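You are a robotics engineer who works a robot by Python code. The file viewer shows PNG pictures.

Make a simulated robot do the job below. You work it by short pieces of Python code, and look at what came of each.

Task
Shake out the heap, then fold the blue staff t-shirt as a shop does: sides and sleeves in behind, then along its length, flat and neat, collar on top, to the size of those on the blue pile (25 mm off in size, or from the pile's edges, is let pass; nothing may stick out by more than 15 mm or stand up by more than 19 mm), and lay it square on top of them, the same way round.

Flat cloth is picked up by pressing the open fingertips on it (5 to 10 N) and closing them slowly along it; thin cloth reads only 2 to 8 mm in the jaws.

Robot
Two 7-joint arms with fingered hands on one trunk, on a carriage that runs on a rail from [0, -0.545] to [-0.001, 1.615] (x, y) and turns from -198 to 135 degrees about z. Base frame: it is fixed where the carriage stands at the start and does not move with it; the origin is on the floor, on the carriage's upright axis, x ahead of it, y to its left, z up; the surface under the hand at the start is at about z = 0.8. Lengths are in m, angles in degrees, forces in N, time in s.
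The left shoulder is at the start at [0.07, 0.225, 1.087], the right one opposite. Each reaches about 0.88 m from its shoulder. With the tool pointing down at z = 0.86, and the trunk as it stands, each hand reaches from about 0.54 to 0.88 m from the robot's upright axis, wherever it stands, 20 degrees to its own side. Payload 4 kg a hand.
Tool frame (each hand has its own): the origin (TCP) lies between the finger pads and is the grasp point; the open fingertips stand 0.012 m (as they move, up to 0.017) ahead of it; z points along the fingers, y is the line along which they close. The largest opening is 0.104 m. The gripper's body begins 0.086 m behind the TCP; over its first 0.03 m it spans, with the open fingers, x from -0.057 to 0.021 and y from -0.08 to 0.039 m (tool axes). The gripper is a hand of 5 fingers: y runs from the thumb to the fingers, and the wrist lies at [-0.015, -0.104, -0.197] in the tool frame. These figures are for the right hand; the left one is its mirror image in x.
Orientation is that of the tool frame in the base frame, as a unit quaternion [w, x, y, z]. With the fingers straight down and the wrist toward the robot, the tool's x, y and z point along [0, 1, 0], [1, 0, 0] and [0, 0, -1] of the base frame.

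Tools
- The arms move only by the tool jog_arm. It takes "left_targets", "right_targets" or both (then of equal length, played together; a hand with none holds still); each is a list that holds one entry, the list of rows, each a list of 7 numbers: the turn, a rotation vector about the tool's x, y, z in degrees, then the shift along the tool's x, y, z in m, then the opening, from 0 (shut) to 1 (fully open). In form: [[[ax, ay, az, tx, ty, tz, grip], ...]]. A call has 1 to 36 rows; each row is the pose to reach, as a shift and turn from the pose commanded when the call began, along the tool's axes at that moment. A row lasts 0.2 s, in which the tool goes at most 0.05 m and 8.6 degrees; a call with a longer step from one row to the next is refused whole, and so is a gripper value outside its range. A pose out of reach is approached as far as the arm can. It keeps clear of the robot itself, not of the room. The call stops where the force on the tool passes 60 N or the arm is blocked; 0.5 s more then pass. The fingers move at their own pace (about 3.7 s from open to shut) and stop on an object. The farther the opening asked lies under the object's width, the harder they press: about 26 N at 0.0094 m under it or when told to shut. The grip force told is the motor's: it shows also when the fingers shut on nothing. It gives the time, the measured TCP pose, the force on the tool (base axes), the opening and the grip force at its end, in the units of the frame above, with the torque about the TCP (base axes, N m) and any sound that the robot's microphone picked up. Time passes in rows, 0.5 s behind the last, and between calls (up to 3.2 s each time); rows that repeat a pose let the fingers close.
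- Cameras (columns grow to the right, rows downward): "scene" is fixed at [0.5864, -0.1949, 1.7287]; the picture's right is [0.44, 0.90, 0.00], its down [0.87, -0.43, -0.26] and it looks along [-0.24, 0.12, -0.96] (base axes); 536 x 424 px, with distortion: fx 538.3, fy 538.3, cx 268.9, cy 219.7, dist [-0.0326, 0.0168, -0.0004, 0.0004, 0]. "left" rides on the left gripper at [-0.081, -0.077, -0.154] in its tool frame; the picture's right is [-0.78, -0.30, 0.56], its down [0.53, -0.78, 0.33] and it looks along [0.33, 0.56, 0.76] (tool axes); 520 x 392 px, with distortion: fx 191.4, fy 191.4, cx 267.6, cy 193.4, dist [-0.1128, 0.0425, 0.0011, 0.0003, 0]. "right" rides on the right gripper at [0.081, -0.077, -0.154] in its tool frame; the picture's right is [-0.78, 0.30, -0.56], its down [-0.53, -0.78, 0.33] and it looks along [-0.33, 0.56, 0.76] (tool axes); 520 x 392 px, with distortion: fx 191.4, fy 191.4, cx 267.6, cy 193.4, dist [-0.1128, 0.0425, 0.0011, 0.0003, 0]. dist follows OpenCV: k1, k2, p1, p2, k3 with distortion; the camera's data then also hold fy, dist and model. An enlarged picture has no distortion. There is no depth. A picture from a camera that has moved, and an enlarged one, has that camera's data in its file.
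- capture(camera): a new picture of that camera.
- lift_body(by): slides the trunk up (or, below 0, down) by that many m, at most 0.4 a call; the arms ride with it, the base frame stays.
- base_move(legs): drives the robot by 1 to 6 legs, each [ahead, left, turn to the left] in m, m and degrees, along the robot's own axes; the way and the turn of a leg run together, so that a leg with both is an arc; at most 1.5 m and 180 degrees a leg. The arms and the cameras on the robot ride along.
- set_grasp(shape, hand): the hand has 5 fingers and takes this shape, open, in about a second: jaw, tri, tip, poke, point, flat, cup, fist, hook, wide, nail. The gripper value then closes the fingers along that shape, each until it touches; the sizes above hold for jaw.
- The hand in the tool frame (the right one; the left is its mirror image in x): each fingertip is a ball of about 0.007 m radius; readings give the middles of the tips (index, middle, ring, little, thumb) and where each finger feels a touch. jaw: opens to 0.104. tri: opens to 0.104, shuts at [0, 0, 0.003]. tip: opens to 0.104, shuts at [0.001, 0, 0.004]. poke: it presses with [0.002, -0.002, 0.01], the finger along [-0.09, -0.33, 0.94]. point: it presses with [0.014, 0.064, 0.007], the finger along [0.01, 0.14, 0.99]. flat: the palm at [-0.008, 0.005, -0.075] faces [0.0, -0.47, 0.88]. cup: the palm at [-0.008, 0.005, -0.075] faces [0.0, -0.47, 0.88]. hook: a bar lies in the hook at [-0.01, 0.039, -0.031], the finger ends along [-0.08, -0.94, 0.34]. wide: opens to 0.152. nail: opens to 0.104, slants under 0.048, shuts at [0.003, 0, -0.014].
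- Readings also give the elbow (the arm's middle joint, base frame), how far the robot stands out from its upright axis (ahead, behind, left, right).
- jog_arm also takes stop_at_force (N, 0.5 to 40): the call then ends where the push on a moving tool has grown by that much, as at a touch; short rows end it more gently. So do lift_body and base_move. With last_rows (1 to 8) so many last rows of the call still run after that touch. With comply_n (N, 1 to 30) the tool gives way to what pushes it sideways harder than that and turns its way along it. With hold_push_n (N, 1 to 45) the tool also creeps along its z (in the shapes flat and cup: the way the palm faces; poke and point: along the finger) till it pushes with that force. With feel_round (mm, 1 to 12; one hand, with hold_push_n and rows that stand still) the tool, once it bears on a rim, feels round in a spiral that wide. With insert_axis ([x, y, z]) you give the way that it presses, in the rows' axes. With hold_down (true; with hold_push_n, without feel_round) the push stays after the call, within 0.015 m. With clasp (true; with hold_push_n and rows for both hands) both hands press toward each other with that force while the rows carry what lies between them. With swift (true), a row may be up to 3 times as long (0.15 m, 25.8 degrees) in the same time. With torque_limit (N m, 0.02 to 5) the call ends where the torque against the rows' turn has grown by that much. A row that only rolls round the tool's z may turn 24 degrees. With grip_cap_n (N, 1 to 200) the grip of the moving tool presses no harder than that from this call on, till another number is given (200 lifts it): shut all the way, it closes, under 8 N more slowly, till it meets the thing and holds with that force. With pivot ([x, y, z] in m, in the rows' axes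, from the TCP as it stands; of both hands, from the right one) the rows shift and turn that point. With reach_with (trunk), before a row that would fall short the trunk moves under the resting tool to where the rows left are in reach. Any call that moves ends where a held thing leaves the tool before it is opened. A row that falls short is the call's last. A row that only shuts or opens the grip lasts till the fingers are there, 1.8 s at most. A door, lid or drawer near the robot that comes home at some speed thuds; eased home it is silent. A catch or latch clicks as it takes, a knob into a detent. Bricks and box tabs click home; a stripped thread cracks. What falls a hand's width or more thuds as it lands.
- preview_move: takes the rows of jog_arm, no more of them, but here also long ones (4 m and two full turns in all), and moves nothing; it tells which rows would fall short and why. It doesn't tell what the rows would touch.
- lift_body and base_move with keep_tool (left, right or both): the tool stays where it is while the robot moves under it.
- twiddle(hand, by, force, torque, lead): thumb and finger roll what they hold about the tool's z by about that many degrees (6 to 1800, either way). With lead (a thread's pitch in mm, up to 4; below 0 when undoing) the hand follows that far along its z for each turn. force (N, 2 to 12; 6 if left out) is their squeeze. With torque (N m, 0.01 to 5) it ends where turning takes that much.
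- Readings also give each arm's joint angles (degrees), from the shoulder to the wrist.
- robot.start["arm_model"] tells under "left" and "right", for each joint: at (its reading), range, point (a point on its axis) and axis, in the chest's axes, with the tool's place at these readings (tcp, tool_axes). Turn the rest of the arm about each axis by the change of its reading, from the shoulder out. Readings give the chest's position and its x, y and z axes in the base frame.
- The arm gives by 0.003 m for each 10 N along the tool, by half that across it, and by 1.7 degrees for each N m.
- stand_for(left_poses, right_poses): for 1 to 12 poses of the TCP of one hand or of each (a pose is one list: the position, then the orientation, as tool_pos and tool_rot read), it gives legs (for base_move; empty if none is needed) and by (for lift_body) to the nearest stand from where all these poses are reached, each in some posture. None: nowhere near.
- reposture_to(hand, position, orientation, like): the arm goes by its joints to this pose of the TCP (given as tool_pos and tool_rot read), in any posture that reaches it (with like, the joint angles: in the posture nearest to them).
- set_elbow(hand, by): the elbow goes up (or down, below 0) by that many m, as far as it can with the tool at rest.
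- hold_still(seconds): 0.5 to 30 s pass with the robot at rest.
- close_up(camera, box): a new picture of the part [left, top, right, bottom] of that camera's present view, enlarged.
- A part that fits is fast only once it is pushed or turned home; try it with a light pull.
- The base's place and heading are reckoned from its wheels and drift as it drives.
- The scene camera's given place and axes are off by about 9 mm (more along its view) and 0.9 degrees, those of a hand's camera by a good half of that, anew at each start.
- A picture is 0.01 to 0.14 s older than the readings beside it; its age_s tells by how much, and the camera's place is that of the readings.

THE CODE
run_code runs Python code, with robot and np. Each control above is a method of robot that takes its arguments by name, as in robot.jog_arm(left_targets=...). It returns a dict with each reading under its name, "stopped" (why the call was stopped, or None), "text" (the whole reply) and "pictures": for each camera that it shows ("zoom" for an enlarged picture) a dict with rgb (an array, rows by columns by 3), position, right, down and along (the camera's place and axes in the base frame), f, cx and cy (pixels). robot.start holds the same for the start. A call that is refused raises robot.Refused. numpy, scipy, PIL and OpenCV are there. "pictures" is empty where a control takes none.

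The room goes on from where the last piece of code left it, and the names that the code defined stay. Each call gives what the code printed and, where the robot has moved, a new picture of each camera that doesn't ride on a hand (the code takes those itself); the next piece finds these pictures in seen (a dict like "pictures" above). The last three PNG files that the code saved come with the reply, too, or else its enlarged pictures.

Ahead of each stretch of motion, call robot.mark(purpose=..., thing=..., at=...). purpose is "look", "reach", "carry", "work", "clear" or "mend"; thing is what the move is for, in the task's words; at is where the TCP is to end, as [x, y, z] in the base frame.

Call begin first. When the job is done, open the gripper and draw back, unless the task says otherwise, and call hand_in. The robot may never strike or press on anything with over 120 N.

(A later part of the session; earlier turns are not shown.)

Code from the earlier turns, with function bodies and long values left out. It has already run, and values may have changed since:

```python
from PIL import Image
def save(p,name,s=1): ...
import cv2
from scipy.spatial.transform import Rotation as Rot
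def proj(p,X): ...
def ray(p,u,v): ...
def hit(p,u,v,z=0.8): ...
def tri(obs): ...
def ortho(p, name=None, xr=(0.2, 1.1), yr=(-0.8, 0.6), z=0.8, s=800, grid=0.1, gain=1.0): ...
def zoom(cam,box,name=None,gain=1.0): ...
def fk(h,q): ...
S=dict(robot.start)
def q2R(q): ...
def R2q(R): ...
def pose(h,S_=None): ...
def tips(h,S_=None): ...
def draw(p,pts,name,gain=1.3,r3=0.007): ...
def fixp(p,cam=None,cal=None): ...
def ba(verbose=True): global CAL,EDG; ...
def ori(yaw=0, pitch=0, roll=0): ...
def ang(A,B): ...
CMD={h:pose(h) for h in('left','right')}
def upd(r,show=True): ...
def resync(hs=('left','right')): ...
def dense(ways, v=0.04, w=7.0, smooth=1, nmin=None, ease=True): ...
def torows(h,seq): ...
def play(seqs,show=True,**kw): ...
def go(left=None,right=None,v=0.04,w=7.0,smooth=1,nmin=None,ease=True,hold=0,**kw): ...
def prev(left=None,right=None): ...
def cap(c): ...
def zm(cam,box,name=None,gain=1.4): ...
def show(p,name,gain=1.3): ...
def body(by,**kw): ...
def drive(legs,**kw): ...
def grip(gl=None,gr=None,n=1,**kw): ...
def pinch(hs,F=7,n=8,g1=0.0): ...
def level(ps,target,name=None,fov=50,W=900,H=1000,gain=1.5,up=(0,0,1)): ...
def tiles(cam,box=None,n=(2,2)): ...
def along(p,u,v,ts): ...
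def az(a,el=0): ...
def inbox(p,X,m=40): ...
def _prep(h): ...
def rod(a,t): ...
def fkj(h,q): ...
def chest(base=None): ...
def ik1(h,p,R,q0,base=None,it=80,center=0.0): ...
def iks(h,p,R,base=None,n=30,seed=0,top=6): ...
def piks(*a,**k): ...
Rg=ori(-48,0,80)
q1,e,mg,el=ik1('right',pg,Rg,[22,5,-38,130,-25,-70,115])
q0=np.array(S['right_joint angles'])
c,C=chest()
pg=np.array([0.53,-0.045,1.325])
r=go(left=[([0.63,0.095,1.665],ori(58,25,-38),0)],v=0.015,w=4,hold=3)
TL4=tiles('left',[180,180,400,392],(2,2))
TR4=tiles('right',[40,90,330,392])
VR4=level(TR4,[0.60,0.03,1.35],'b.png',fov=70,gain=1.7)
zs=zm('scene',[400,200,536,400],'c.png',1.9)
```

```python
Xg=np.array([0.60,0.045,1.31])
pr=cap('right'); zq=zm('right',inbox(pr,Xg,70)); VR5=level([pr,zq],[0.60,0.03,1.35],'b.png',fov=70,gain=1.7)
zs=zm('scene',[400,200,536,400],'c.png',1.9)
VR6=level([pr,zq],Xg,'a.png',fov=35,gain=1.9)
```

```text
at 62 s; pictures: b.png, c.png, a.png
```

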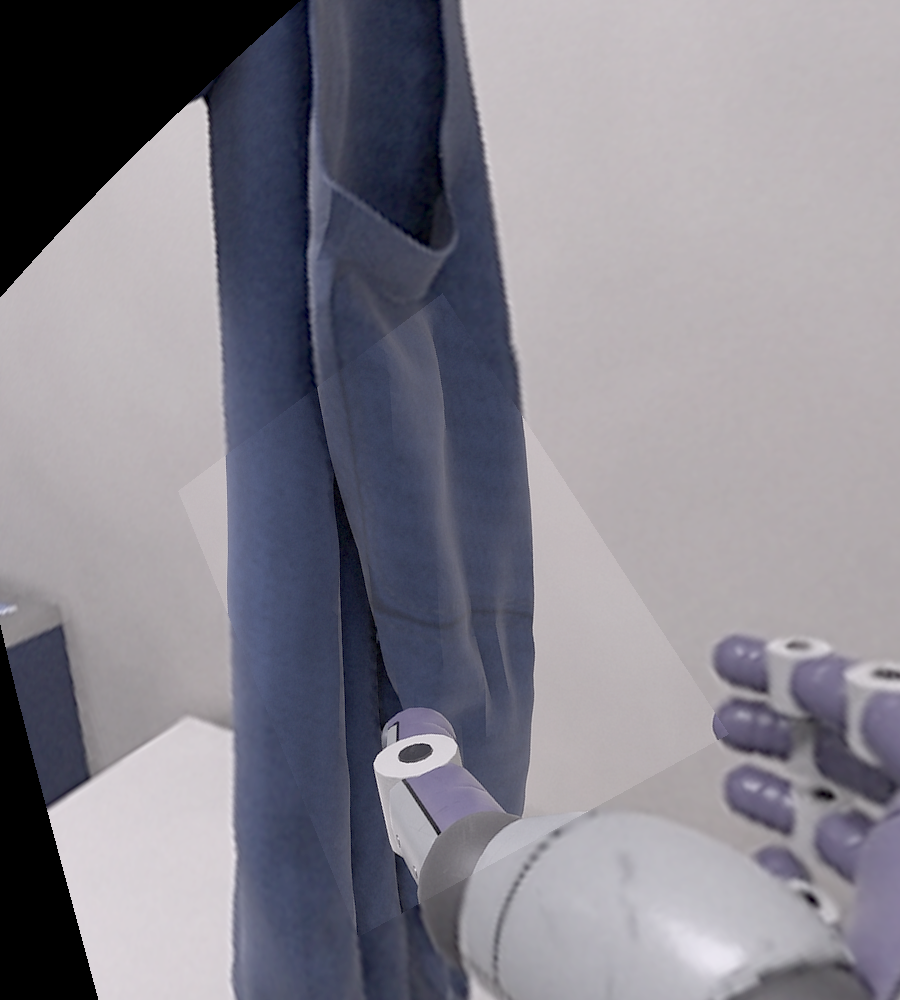

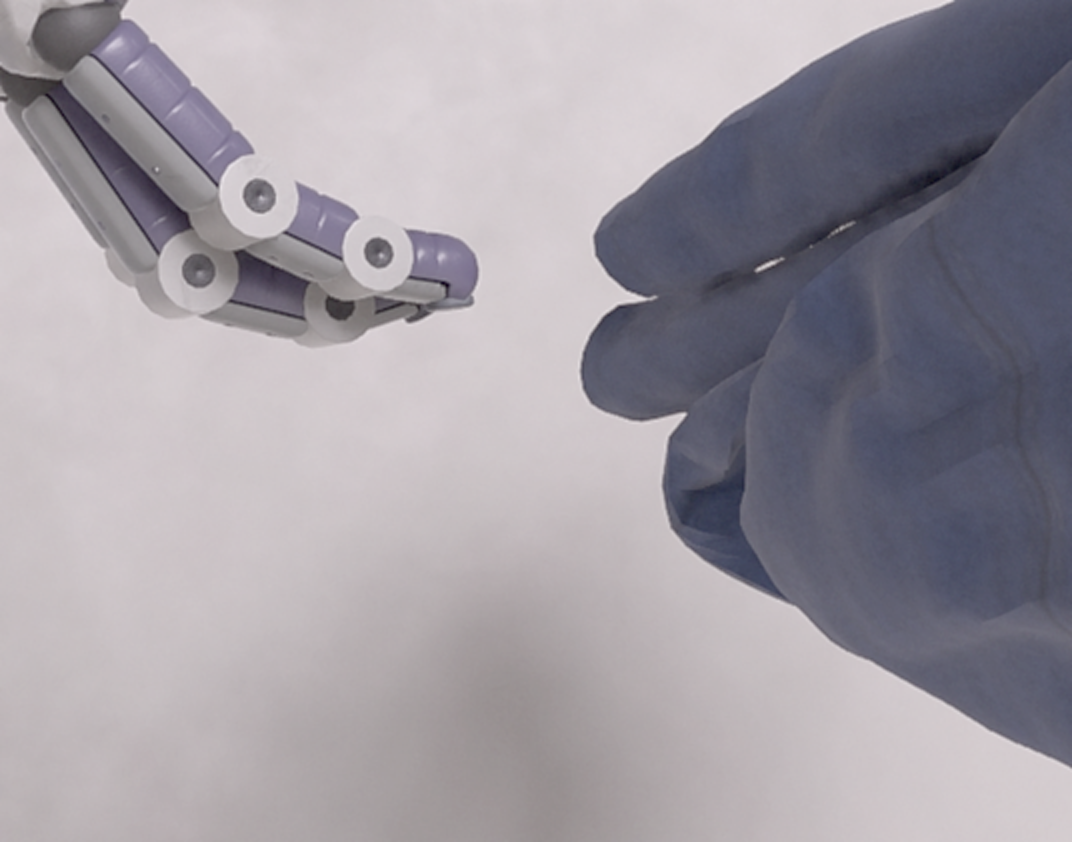

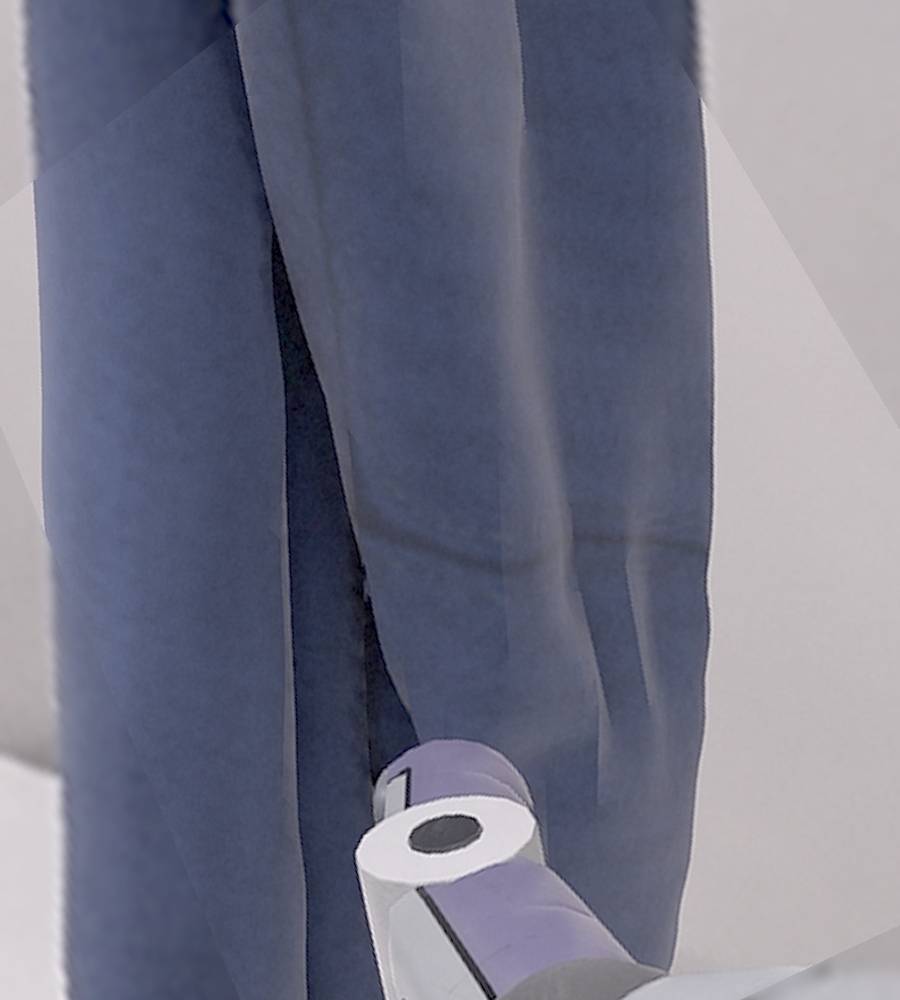

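```python
seamR=np.array([(355,515),(400,540),(470,562),(520,568),(560,550),(575,540),(630,540),(708,550)],float)
im=VR6['rgb'].copy()
for u,v in [(935,218),(938,260),(975,320),(1018,370),(1018,440),(1045,510),(1045,600)]:
    Xs=np.array([hit(zs,u/2,v/2,z) for z in np.arange(1.22,1.36,0.001)]); uv=proj(VR6,Xs)
    cv2.polylines(im,[uv.astype(np.int32)],False,(255,0,0),1)
    d=uv[:,1]-np.interp(uv[:,0],seamR[:,0],seamR[:,1]); i=abs(d).argmin(); print((u,v),Xs[i].round(3),uv[i].round(0))
Image.fromarray(im).save('a.png')
print([X.round(3) for X in along(VR6,355,515,[0.26,0.27,0.28,0.29,0.30])])
```

```text
(935, 218) [0.596 0.035 1.302] [489. 564.]
(938, 260) [0.604 0.032 1.299] [524. 566.]
(975, 320) [0.618 0.035 1.294] [547. 556.]
(1018, 370) [0.631 0.041 1.287] [550. 555.]
(1018, 440) [0.643 0.033 1.287] [614. 540.]
(1045, 510) [0.659 0.033 1.28 ] [642. 542.]
(1045, 600) [0.675 0.026 1.273] [701. 549.]
[array([0.579, 0.051, 1.314]), array([0.587, 0.056, 1.31 ]), array([0.594, 0.061, 1.306]), array([0.602, 0.066, 1.301]), array([0.609, 0.071, 1.297])]
at 62 s; pictures: a.png
```

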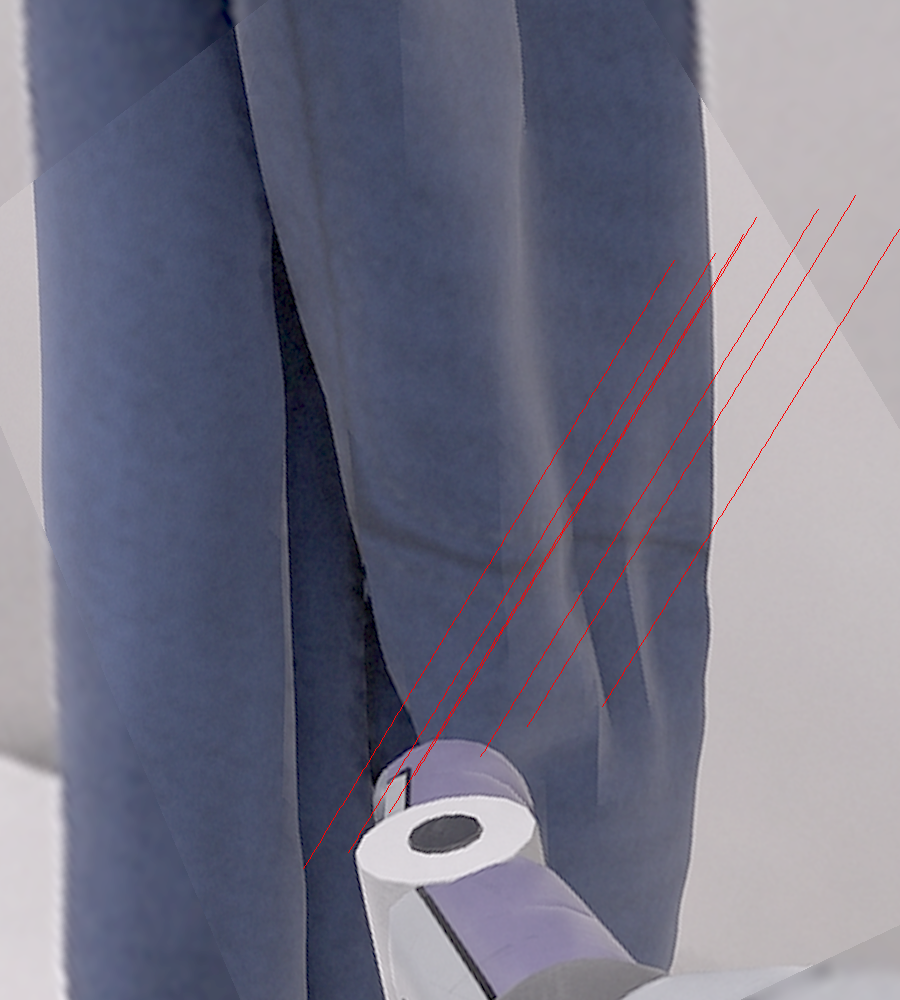

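```python
Rg=ori(-60,0,80); Jn=np.array([0.597,0.060,1.312])
g=Jn+0.02*Rg[:,2]+0.006*Rg[:,1]
print(g, g-0.029*Rg[:,1], g+0.029*Rg[:,1])
prev(right=[(g-0.06*Rg[:,2],Rg,0.42),(g,Rg,0.42)])
print(S['right_elbow'])
```

```text
[0.61705737 0.06465193 1.30852704] [0.60255737 0.08976666 1.30852704] [0.63155737 0.03953719 1.30852704]
every row is in reach
right fingertips at the last pose, as now bent (base frame): [[0.643, 0.03, 1.314], [0.64, 0.029, 1.297], [0.635, 0.026, 1.281], [0.621, 0.02, 1.269], [0.599, 0.103, 1.308]]
[0.332, -0.418, 1.306]
at 62 s; pictures: scene
```

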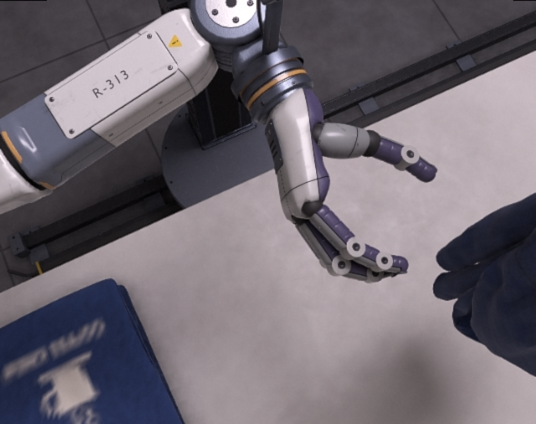

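```python
g=Jn+0.02*Rg[:,2]+0.013*Rg[:,1]
robot.mark(purpose='reach',thing='blue staff t-shirt (right shoulder)',at=list(g))
r=go(right=[(g-0.08*Rg[:,2],Rg,0.35),(g-0.04*Rg[:,2],Rg,0.3)],v=0.02)
pr=cap('right'); zq=zm('right',inbox(pr,Xg,70)); VR7=level([pr,zq],Xg,'a.png',fov=45,gain=1.9)
zs=zm('scene',[420,180,536,350],'c.png',1.9)
print(tri([(VR6,355,515),(VR7,450,500)]))
```

```text
t 64.8 stopped None base [-0.0002, -0.0032, -0.0] chest z 1.407
  left [0.6304, 0.0953, 1.6645] F [0.1, 0.2, -1.5] gap 0.0 gf 26.1 q [133.9, 16.7, -90.4, 77.8, 56.3, -100.5, 108.9]
  right [0.5871, 0.039, 1.3148] F [-0.9, -0.5, 0.9] gap 0.0312 gf 0.1 q [52.8, 9.6, -68.0, 113.3, -26.6, -99.6, 149.7]
(array([0.5715534 , 0.04385379, 1.3231966 ]), [np.float64(0.004124542149223304), np.float64(0.004124542149223288)])
at 65 s; pictures: scene, a.png, c.png
```

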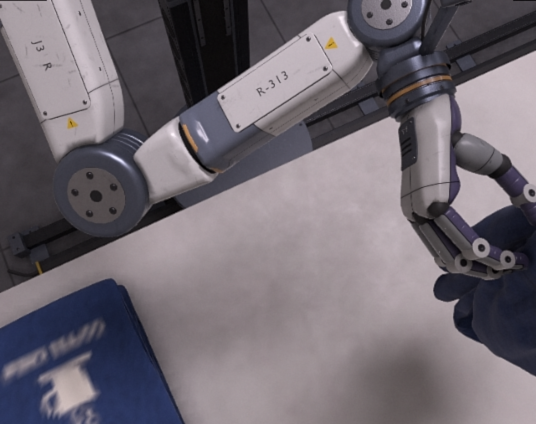

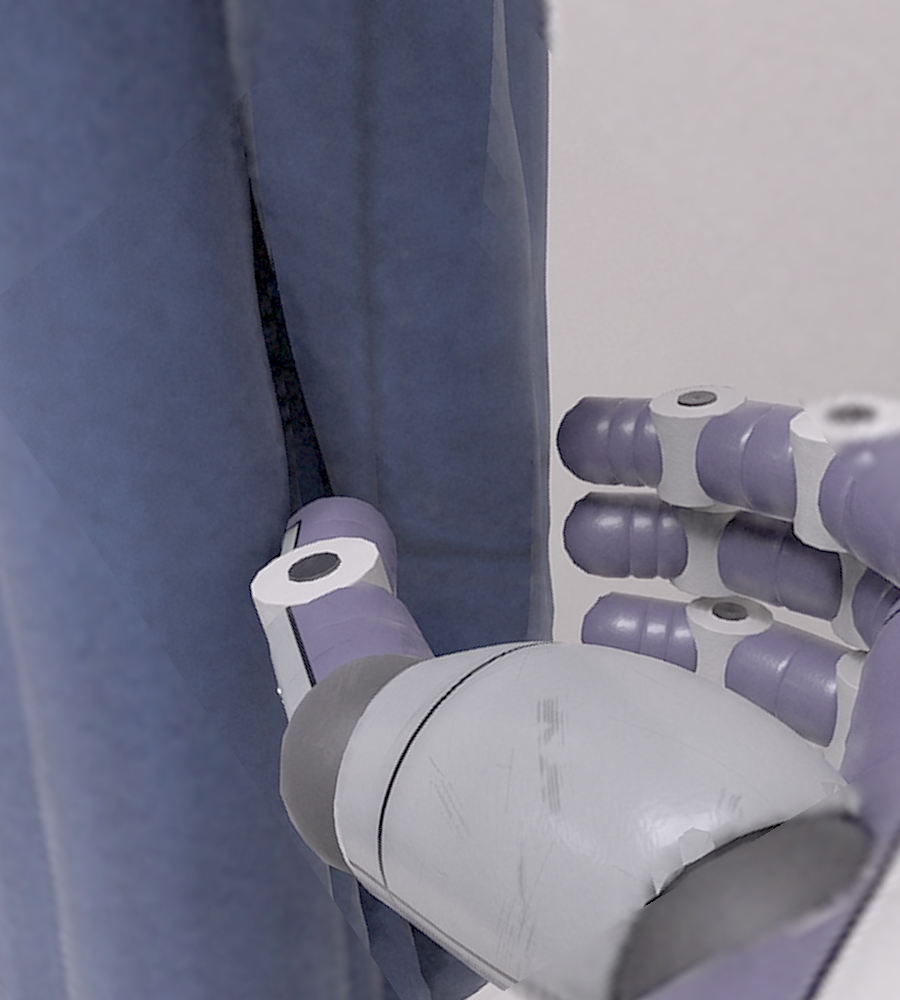

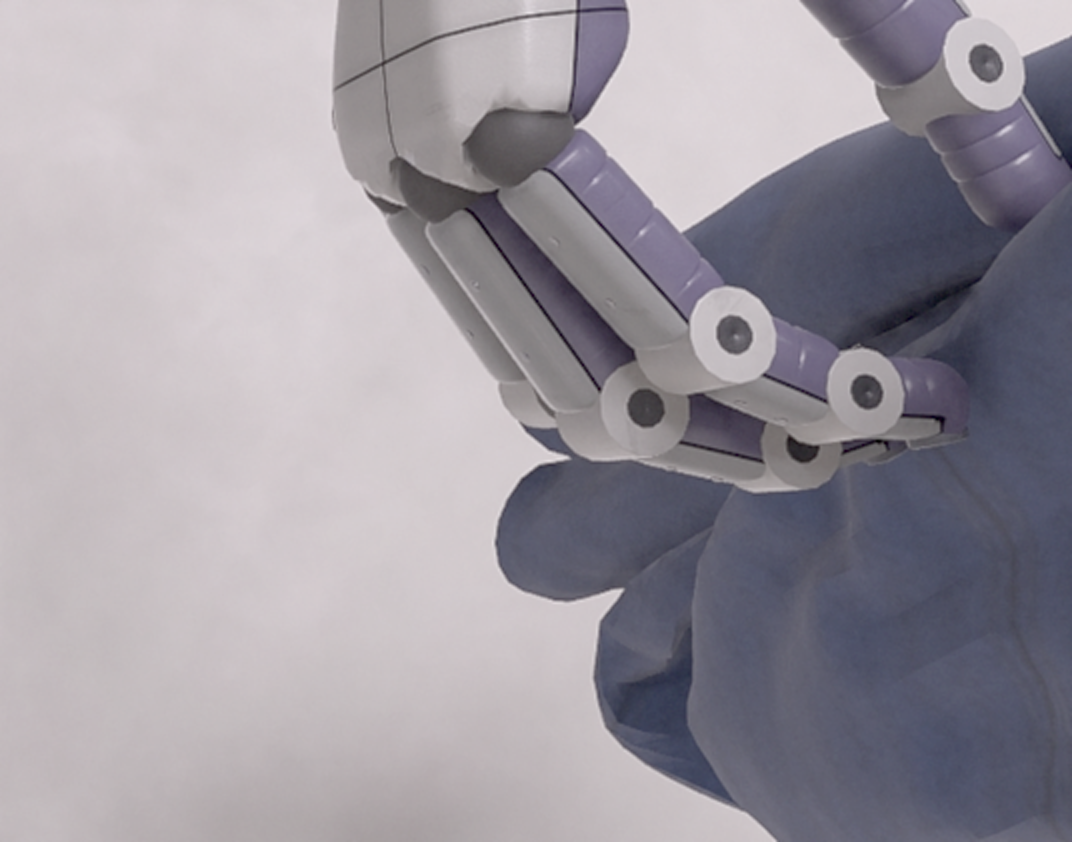

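```python
Jn,e=tri([(VR6,357,520),(VR7,380,548)]);print(Jn,e)
p,R=pose('right'); print('in tool',R.T@(Jn-p))
for u in (290,335,550):
    print(u,[(R.T@(X-p)).round(3) for X in along(VR7,u,500,[0.2,0.21,0.22,0.23,0.24])])
print(S['right_fingertips'])
```

```text
[0.58575265 0.05481659 1.3098377 ] [np.float64(0.00017938299320802376), np.float64(0.00017938299320821404)]
in tool [-0.0037092  -0.01437434  0.0074983 ]
290 [array([-0.002, -0.021,  0.03 ]), array([-0.006, -0.018,  0.039]), array([-0.009, -0.016,  0.048]), array([-0.013, -0.013,  0.056]), array([-0.017, -0.01 ,  0.065])]
335 [array([-0.003, -0.014,  0.027]), array([-0.007, -0.011,  0.036]), array([-0.01 , -0.008,  0.045]), array([-0.014, -0.005,  0.054]), array([-0.018, -0.002,  0.062])]
550 [array([-0.006,  0.018,  0.012]), array([-0.01 ,  0.022,  0.02 ]), array([-0.014,  0.027,  0.028]), array([-0.018,  0.031,  0.036]), array([-0.022,  0.036,  0.044])]
[[0.0068, 0.0226, 0.0037], [-0.0115, 0.0231, 0.0037], [-0.0278, 0.0228, 0.0013], [-0.0412, 0.0258, -0.0119], [-0.0002, -0.0221, 0.0027]]
at 65 s; pictures: none, as the robot has not moved
```

```python
p,R=CMD['right']
g=p+R@np.array([-0.002,-0.005,0.031])
robot.mark(purpose='reach',thing='blue staff t-shirt (right shoulder)',at=list(g))
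r=go(right=[(p+R@np.array([0,-0.005,0.003]),R,0.38),(g,R,0.38)],v=0.01,smooth=0,ease=False)
pr=cap('right'); zq=zm('right',inbox(pr,g,70)); level([pr,zq],g,'a.png',fov=45,gain=1.9)
r=grip(gr=0,n=2); print(S['right_fingertips'])
pr=cap('right'); zq=zm('right',inbox(pr,g,70)); _=level([pr,zq],g,'b.png',fov=45,gain=1.9)
```

```text
t 66.6 stopped None base [-0.0002, -0.0032, -0.0] chest z 1.4076
  left [0.6304, 0.0951, 1.6645] F [0.3, 0.3, -1.2] gap 0.0 gf 26.1 q [133.8, 16.7, -90.4, 77.9, 56.3, -100.5, 109.0]
  right [0.6103, 0.0578, 1.3078] F [-0.3, -0.6, 0.9] gap 0.04 gf 0.0 q [53.8, 6.8, -68.3, 106.5, -26.5, -96.1, 151.5]
t 70.7 stopped None base [-0.0002, -0.0032, -0.0] chest z 1.4076
  left [0.6303, 0.095, 1.6646] F [0.3, 0.4, -1.3] gap 0.0 gf 25.8 q [133.8, 16.7, -90.4, 77.9, 56.3, -100.5, 109.0]
  right [0.6104, 0.0577, 1.3076] F [-0.3, -0.6, 0.9] gap 0.0 gf 26.3 q [53.7, 6.8, -68.3, 106.4, -26.5, -96.0, 151.5]
[[0.0067, 0.0047, 0.0052], [-0.0065, 0.0025, 0.0043], [-0.0278, -0.0002, 0.0006], [-0.0415, 0.0014, -0.0117], [0.0011, -0.0054, 0.0031]]
at 71 s; pictures: scene, a.png, b.png
```

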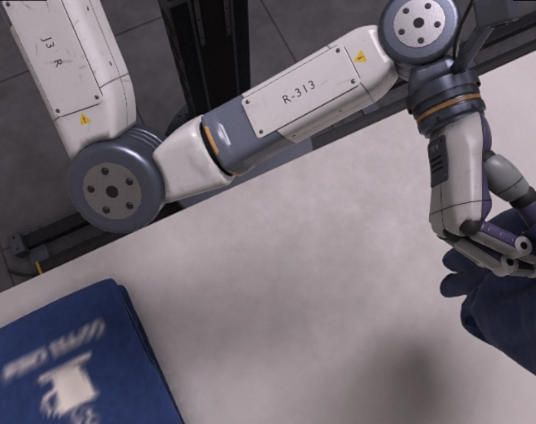

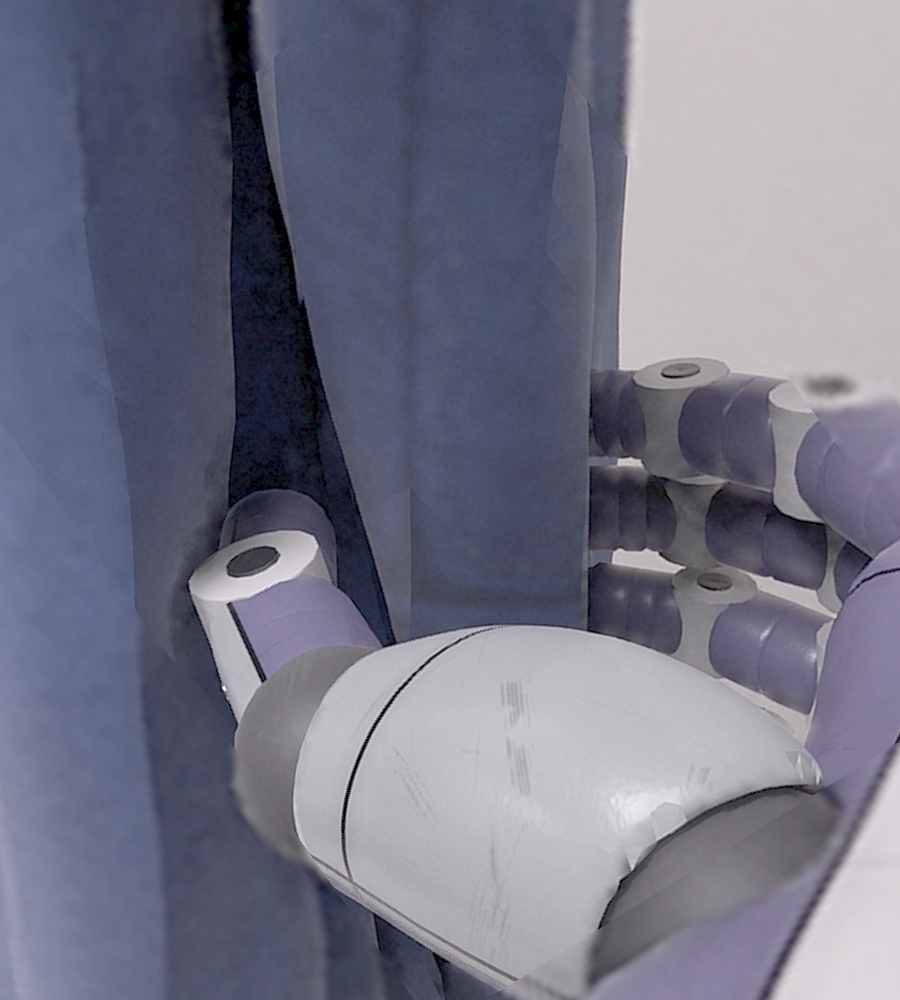

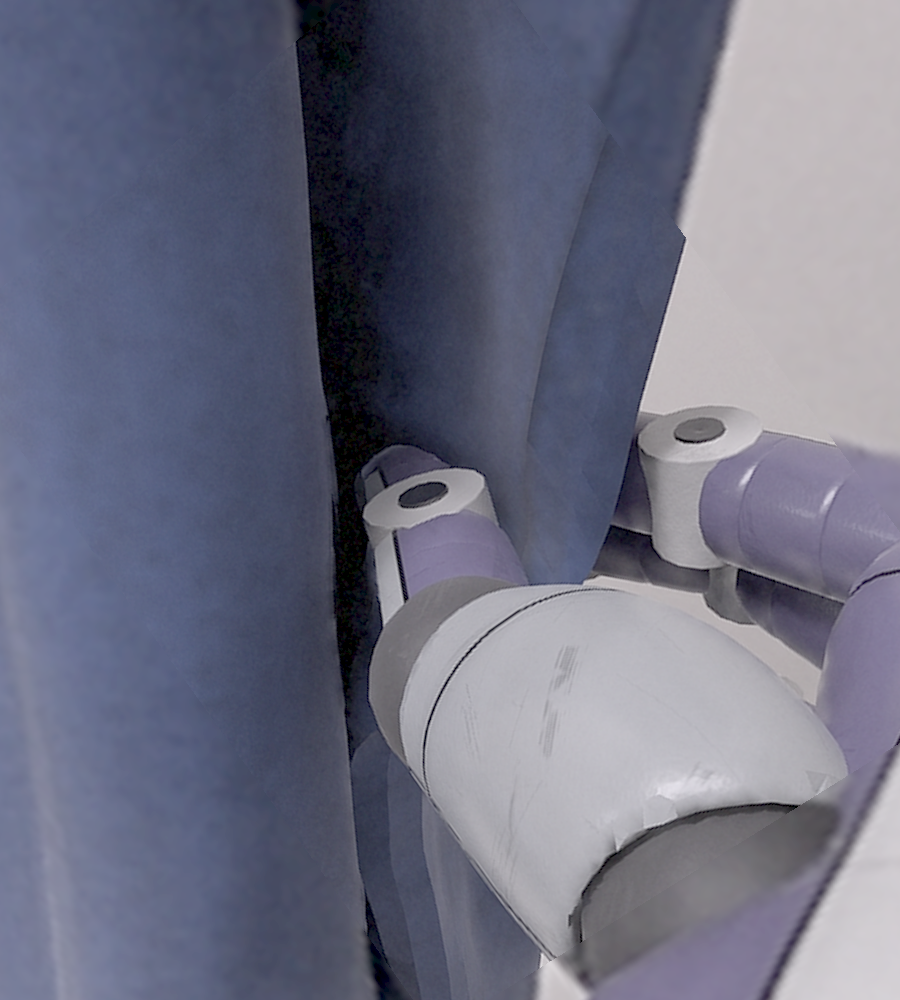

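```python
QN={'left':[95,45,-50,100,60,-75,55],'right':[95,45,-50,100,60,-75,55]}
def best(h,p,R,base,q0=None):
    q,e,mg,el=ik1(h,p,R,q0 if q0 is not None else QN[h],base,it=60,center=0.25)
    return (mg if e<1e-3 else -1),q,el
xc=0.56
for th in(-35,-50,-65):
  for yl,yr in[(-65,-65),(-80,-80)]:
    print('heading',th,'yaw',yl)
    for z,cz,pit in[(1.52,1.40,35),(1.2,1.40,15),(1.2,1.2,15),(0.83,1.2,0),(0.83,1.1,0)]:
        row=[]
        for dy in(0.1,0,-0.1,-0.2,-0.3,-0.4,-0.5,-0.6):
            a=best('left',[xc+0.175,dy,z],ori(yl,pit,-15),(0,th,cz))[0]; b=best('right',[xc-0.175,dy,z],ori(yr,pit,15),(0,th,cz))[0]
            row.append('%3d/%3d'%(a,b))
        print('  z',z,'cz',cz,' '.join(row))
```

```text
heading -35 yaw -65
  z 1.52 cz 1.4  27/ -1  36/ -1  43/  9  48/ 12  46/ 13  -1/ 15  -1/ 19  -1/ 28
  z 1.2 cz 1.4  40/ -1  52/ -1  55/  1  57/  7  48/  6  -1/ 12  -1/ 25  -1/ 38
  z 1.2 cz 1.2  26/ -1  33/ -1  37/ 11  41/ 20  39/ 19  -1/ 20  -1/ 23  -1/ 30
  z 0.83 cz 1.2  49/ -1  53/ -1  52/ -1  38/  6  -1/ 16  -1/ 28  -1/ 41  -1/ 53
  z 0.83 cz 1.1  44/ -1  46/ -1  48/  6  49/  8  21/ 13  -1/ 22  -1/ 34  -1/ 44
heading -35 yaw -80
  z 1.52 cz 1.4  11/ -1  21/ -1  28/  1  34/  6  -1/  9  -1/ 10  -1/ 11  -1/ 16
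  z 1.2 cz 1.4  28/ -1  34/ -1  39/ -1  43/  3  21/  6  -1/  4  -1/ 12  -1/ 25
  z 1.2 cz 1.2  13/ -1  21/ -1  26/  4  30/ 16  -1/ 17  -1/ 15  -1/ 16  -1/ 20
  z 0.83 cz 1.2  35/ -1  40/ -1  36/ -1  -1/ -1  -1/  5  -1/ 17  -1/ 29  -1/ 41
  z 0.83 cz 1.1  30/ -1  35/ -1  38/  3  31/  6  -1/  7  -1/ 13  -1/ 23  -1/ 34
heading -50 yaw -65
  z 1.52 cz 1.4  30/ -1  37/ -1  45/  2  48/ 14  52/ 19  49/ 21  -1/ 26  -1/ 35
  z 1.2 cz 1.4  26/ -1  22/ -1  36/ -1  61/  8  63/ 10  49/ 18  -1/ 30  -1/ 43
  z 1.2 cz 1.2  30/ -1  39/ -1  39/  2  41/ 15  44/ 24  41/ 26  -1/ 29  -1/ 35
  z 0.83 cz 1.2   7/ -1  30/ -1  55/  7  59/ 13  43/ 22  -1/ 33  -1/ 44  -1/ 45
  z 0.83 cz 1.1  25/ -1  34/ -1  55/  1  55/ 13  53/ 19  22/ 27  -1/ 37  -1/ 46
heading -50 yaw -80
  z 1.52 cz 1.4   7/ -1  20/ -1  28/ -1  34/  5  39/ 13  19/ 15  -1/ 17  -1/ 23
  z 1.2 cz 1.4  14/ -1  16/ -1  41/ -1  47/  1  48/  7  26/  9  -1/ 18  -1/ 30
  z 1.2 cz 1.2  13/ -1  21/ -1  27/ -1  31/  8  34/ 20  -1/ 20  -1/ 22  -1/ 26
  z 0.83 cz 1.2  17/ -1  39/ -1  49/ -1  46/  3  21/ 12  -1/ 22  -1/ 33  -1/ 41
  z 0.83 cz 1.1  23/ -1  37/ -1  44/ -1  43/  7  38/ 12  -1/ 18  -1/ 27  -1/ 37
heading -65 yaw -65
  z 1.52 cz 1.4  18/ -1  31/ -1  43/ -1  49/  5  53/ 14  54/ 22  45/ 27  -1/ 28
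  z 1.2 cz 1.4  19/ -1  24/ -1  35/ -1  33/ -1  51/ 12  66/ 22  44/ 28  -1/ 29
  z 1.2 cz 1.2  20/ -1  31/ -1  41/ -1  48/  4  44/ 14  45/ 23  35/ 27  -1/ 27
  z 0.83 cz 1.2  21/ -1  12/ -1  10/ -1  36/  7  59/ 15  40/ 21  -1/ 24  -1/ 21
  z 0.83 cz 1.1  24/ -1  33/ -1  34/ -1  42/  3  62/ 15  51/ 22  -1/ 26  -1/ 24
heading -65 yaw -80
  z 1.52 cz 1.4   3/ -1  17/ -1  30/ -1  36/ -1  38/  6  41/ 14   4/ 20  -1/ 22
  z 1.2 cz 1.4  23/ -1  31/ -1  25/ -1  19/ -1  47/  4  51/ 15  16/ 22  -1/ 24
  z 1.2 cz 1.2   9/ -1  20/ -1  30/ -1  34/ -1  34/  7  35/ 16  -1/ 21  -1/ 22
  z 0.83 cz 1.2  15/ -1   6/ -1   8/ -1  39/  2  46/ 10  14/ 17  -1/ 20  -1/ 18
  z 0.83 cz 1.1  31/ -1  31/ -1  25/ -1  38/ -1  49/  9  34/ 18  -1/ 22  -1/ 21
at 71 s; pictures: none, as the robot has not moved
```

```python
def Rz(a): return Rot.from_euler('z',a,degrees=True).as_matrix()
TH=-55; xc=0.565; hw=0.173
def tor(p): return Rz(-TH)@np.array(p)
pL=tor([xc+hw,-0.25,1.57]); pR=tor([xc-hw,-0.25,1.57]); print(pL,pR)
Lw=[((CMD['left'][0]+pL)/2+[0,0.01,0.02],ori(22,28,-28),0),(pL,ori(-12,30,-15),0)]
Rw=[((CMD['right'][0]+pR)/2+[-0.0,-0.03,-0.01],ori(-35,15,50),0),(pR,ori(-12,30,15),0)]
prev(left=Lw,right=Rw)
print(np.linalg.norm(Lw[0][0]-Rw[0][0]))
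```

```text
[0.62808742 0.4611401  1.57      ] [0.42962997 0.17771349 1.57      ]
every row is in reach
left fingertips at the last pose, as now bent (base frame): [[0.632, 0.452, 1.57], [0.635, 0.469, 1.565], [0.637, 0.486, 1.564], [0.639, 0.504, 1.571], [0.623, 0.461, 1.564]]
right fingertips at the last pose, as now bent (base frame): [[0.437, 0.185, 1.569], [0.434, 0.172, 1.565], [0.428, 0.151, 1.563], [0.421, 0.135, 1.57], [0.427, 0.18, 1.564]]
0.3088554328024918
at 74 s; pictures: scene
```

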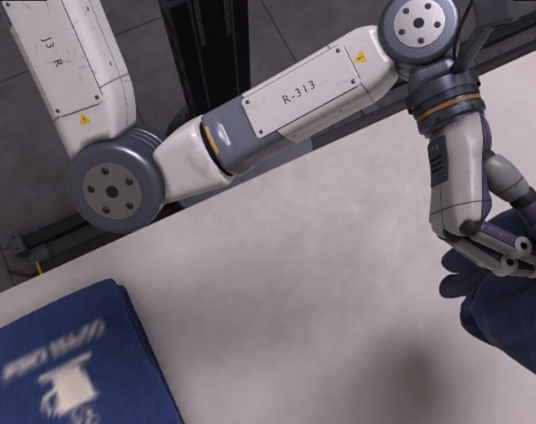

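```python
robot.mark(purpose='work',thing='blue staff t-shirt (spread it by the shoulders)',at=list(pR))
r=go(left=Lw,right=Rw,v=0.03,w=6)
print(S['left_fingertips'],S['right_fingertips'])
show(cap('left'),'a.png');show(cap('right'),'b.png')
```

```text
t 77.8 stopped None base [-0.0002, -0.0032, -0.0] chest z 1.407
  left [0.6283, 0.4611, 1.57] F [-0.1, 0.4, -0.6] gap 0.0 gf 25.6 q [116.4, 65.0, -76.2, 62.4, 111.0, -66.2, -10.4]
  right [0.4301, 0.178, 1.5692] F [-0.2, -0.1, -0.6] gap 0.0 gf 26.0 q [135.4, -7.8, -77.7, 90.2, 66.5, -103.8, 106.3]
[[-0.0074, 0.0046, 0.0051], [0.0103, 0.0017, 0.004], [0.0276, -0.0004, 0.0], [0.0425, 0.0021, -0.012], [-0.0006, -0.0068, 0.0036]] [[0.0062, 0.0056, 0.0051], [-0.0065, 0.0025, 0.0043], [-0.0278, -0.0002, 0.0006], [-0.0415, 0.0014, -0.0117], [0.0019, -0.0064, 0.0045]]
at 78 s; pictures: scene, a.png, b.png
```

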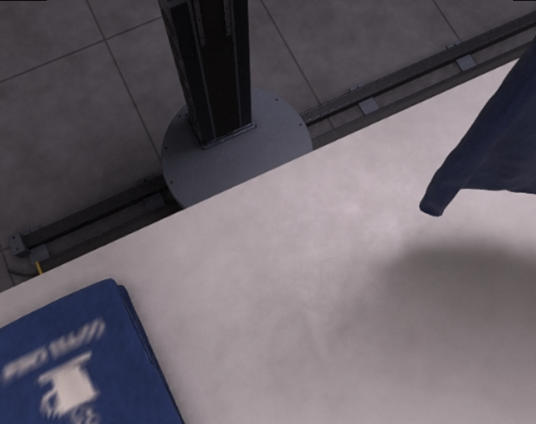

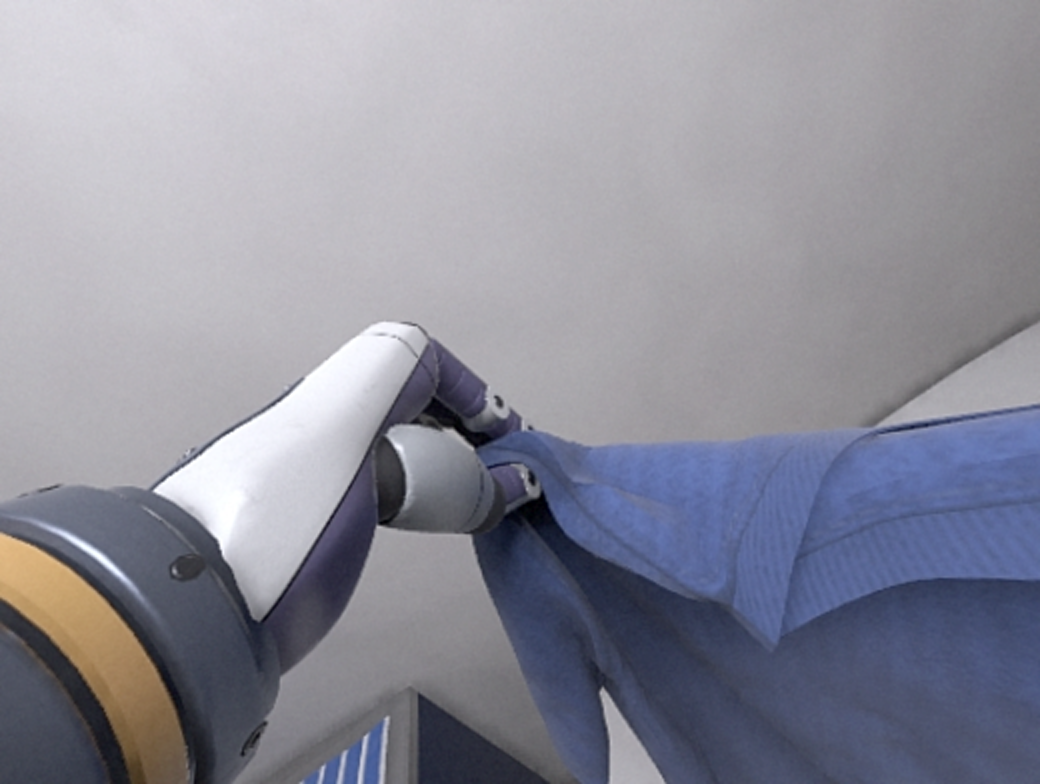

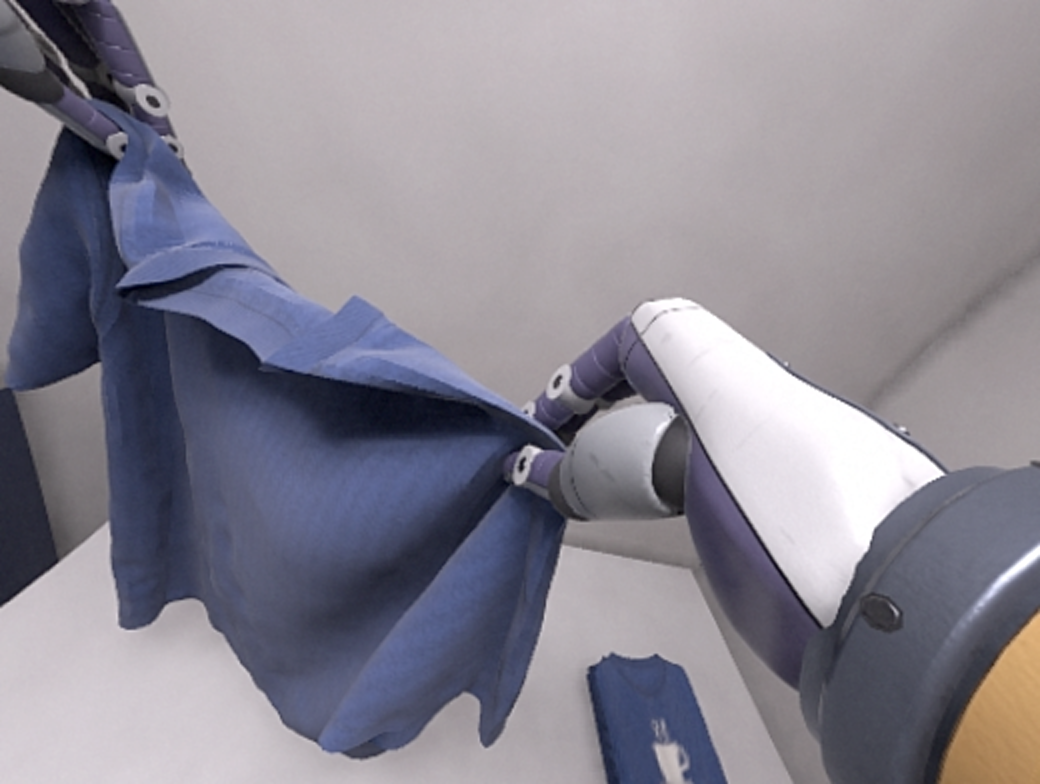

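```python
TR4=tiles('right',[0,30,320,392]);VR4=level(TR4,[0.50,0.28,1.32],'b.png',fov=95,W=1100,gain=1.5)
zs=zm('scene',[400,20,536,240],'c.png',1.9)
```

```text
at 81 s; pictures: b.png, c.png
```

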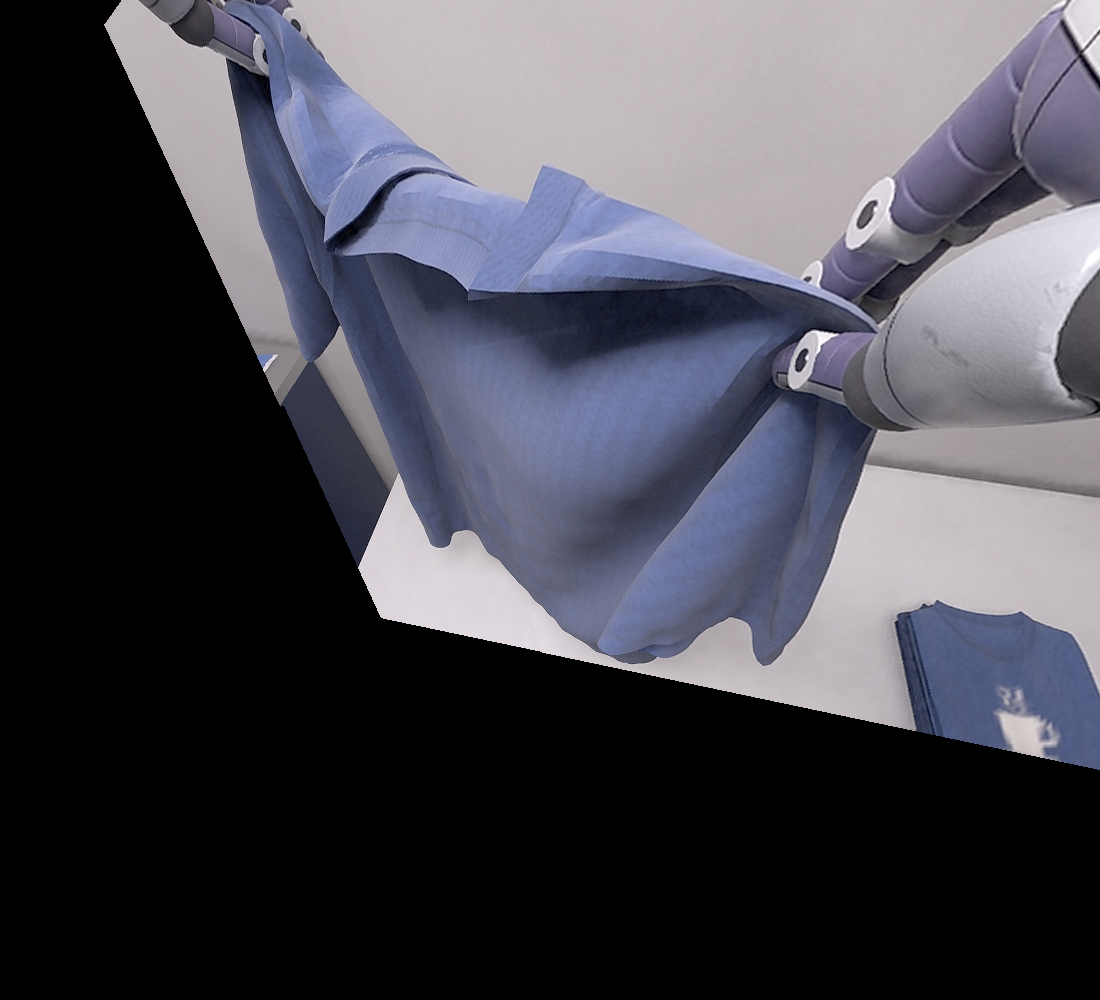

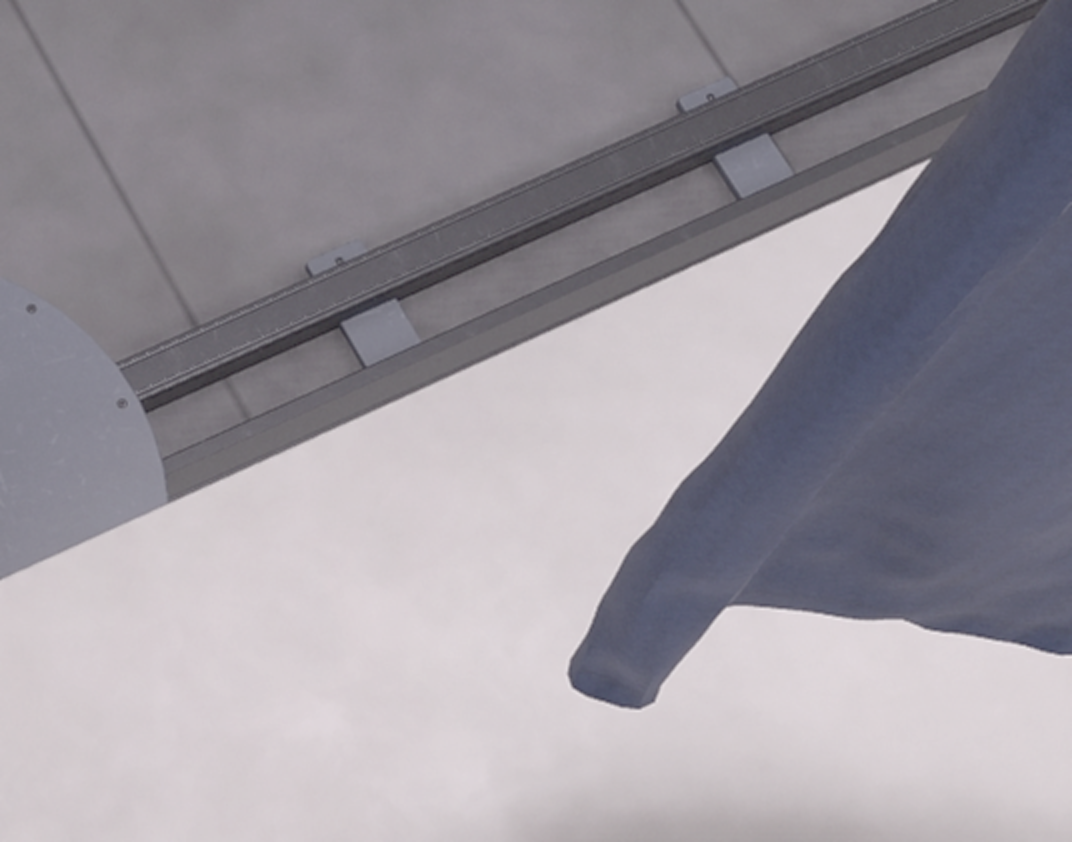

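```python
X,e=tri([(VR4,765,662),(zs,620/2,703/2)]);print(X,e)
zh=X[2]
for u,v in[(440,545),(465,532),(520,585),(640,662),(735,618)]: print(hit(VR4,u,v,zh).round(3))
mid=(pL+pR)/2; ux=(pL-pR)/np.linalg.norm(pL-pR)
for yl,yr,pit,rl in[(-35,-35,30,15),(-35,-25,20,25),(-35,-35,45,25)]:
    prev(left=[(mid+0.18*ux,ori(yl,pit,-rl),0)],right=[(mid-0.18*ux,ori(yr,pit,rl),0)])
    print(ik1('right',mid-0.18*ux,ori(yr,pit,rl),S['right_joint angles'],center=0.2)[:3])
```

```text
[0.47339101 0.04130214 1.14565886] [np.float64(0.03593906724898521), np.float64(0.03593906724898528)]
[0.51  0.423 1.146]
[0.533 0.397 1.146]
[0.477 0.312 1.146]
[0.415 0.163 1.146]
[0.484 0.059 1.146]
right hand would fall short: row 2 (row 2: the arm would meet the robot's body; short by 0.003 m and 11.0 degrees; no clear posture reaches the last pose from here; it does with the tool turned by [12.0, 4.0, 8.0] degrees about the base axes; with reach_with the robot looks for a place from which the rows are in reach)
left fingertips at the last pose, as now bent (base frame): [[0.632, 0.457, 1.57], [0.642, 0.472, 1.565], [0.65, 0.486, 1.564], [0.659, 0.502, 1.571], [0.628, 0.469, 1.564]]
right fingertips at the last pose, as now bent (base frame): [[0.435, 0.174, 1.569], [0.427, 0.165, 1.565], [0.413, 0.148, 1.563], [0.401, 0.136, 1.57], [0.424, 0.176, 1.563]]
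(array([ 152.90791585,  -18.90491864,  -94.37841588,   74.10660478,
         88.36707881, -106.51914655,  115.83602228]), np.float64(9.331794279870536e-07), np.float64(4.095081358109724))
left hand would fall short: row 3 (row 3: the arm is stretched; short by 0.003 m and 11.0 degrees; no clear posture reaches the last pose from here; it does with the tool turned by [3.0, -25.0, 16.0] degrees about the base axes; with reach_with the robot looks for a place from which the rows are in reach)
left fingertips at the last pose, as now bent (base frame): [[0.632, 0.457, 1.57], [0.641, 0.471, 1.563], [0.649, 0.485, 1.559], [0.661, 0.5, 1.564], [0.627, 0.469, 1.565]]
right fingertips at the last pose, as now bent (base frame): [[0.435, 0.177, 1.569], [0.429, 0.166, 1.563], [0.419, 0.148, 1.558], [0.41, 0.132, 1.563], [0.423, 0.177, 1.564]]
(array([145.77111043,  -6.0351819 , -86.49284999,  87.57713985,
        84.06730281, -96.02150353, 121.21655459]), np.float64(3.28846546470749e-07), np.float64(16.96481810324383))
right hand would fall short: row 3 (row 3: the arm would meet the robot's body; short by 0.002 m and 7.0 degrees; the last pose is in reach with the trunk moved by -0.1 m; with reach_with the robot looks for a place from which the rows are in reach)
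left fingertips at the last pose, as now bent (base frame): [[0.631, 0.457, 1.572], [0.643, 0.469, 1.566], [0.653, 0.482, 1.562], [0.663, 0.499, 1.566], [0.629, 0.467, 1.563]]
right fingertips at the last pose, as now bent (base frame): [[0.435, 0.175, 1.572], [0.429, 0.165, 1.566], [0.418, 0.147, 1.561], [0.405, 0.134, 1.565], [0.426, 0.176, 1.563]]
(array([ 152.41404499,  -16.83644098,  -94.32551611,   89.04156006,
         72.87846218, -106.49725356,  125.82888205]), np.float64(5.366750660202438e-07), np.float64(6.163559019112615))
at 81 s; pictures: scene
```

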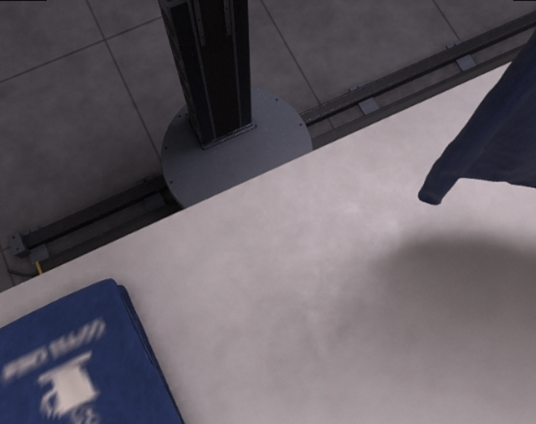

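```python
TR4=tiles('right',[120,200,320,392],(2,2));VR4=level(TR4,[0.45,0.18,1.2],None,fov=60,W=1100,gain=1.6)
zs=zm('scene',[400,20,536,240],'c.png',1.9)
m=(zs['rgb'][...,2].astype(int)-zs['rgb'][...,0]>10); vv,uu=np.nonzero(m[:,:380]); i=vv.argmax(); print(uu[i],vv[i])
im=VR4['rgb'].copy()
for z in np.arange(0.85,1.4,0.05):
    X=hit(zs,uu[i],vv[i],z); uv=proj(VR4,X); cv2.circle(im,tuple(uv.astype(int)),3,(255,0,0),-1); cv2.putText(im,'%.2f'%z,tuple(uv.astype(int)+[4,12]),0,0.4,(255,0,0)); print(X.round(3))
Image.fromarray(im).save('a.png')
```

```text
310 352
[0.467 0.185 0.85 ]
[0.473 0.164 0.9  ]
[0.48  0.142 0.95 ]
[0.487 0.121 1.   ]
[0.493 0.099 1.05 ]
[0.5   0.077 1.1  ]
[0.506 0.056 1.15 ]
[0.513 0.034 1.2  ]
[0.519 0.013 1.25 ]
[ 0.526 -0.009  1.3  ]
[ 0.532 -0.031  1.35 ]
at 81 s; pictures: c.png, a.png
```

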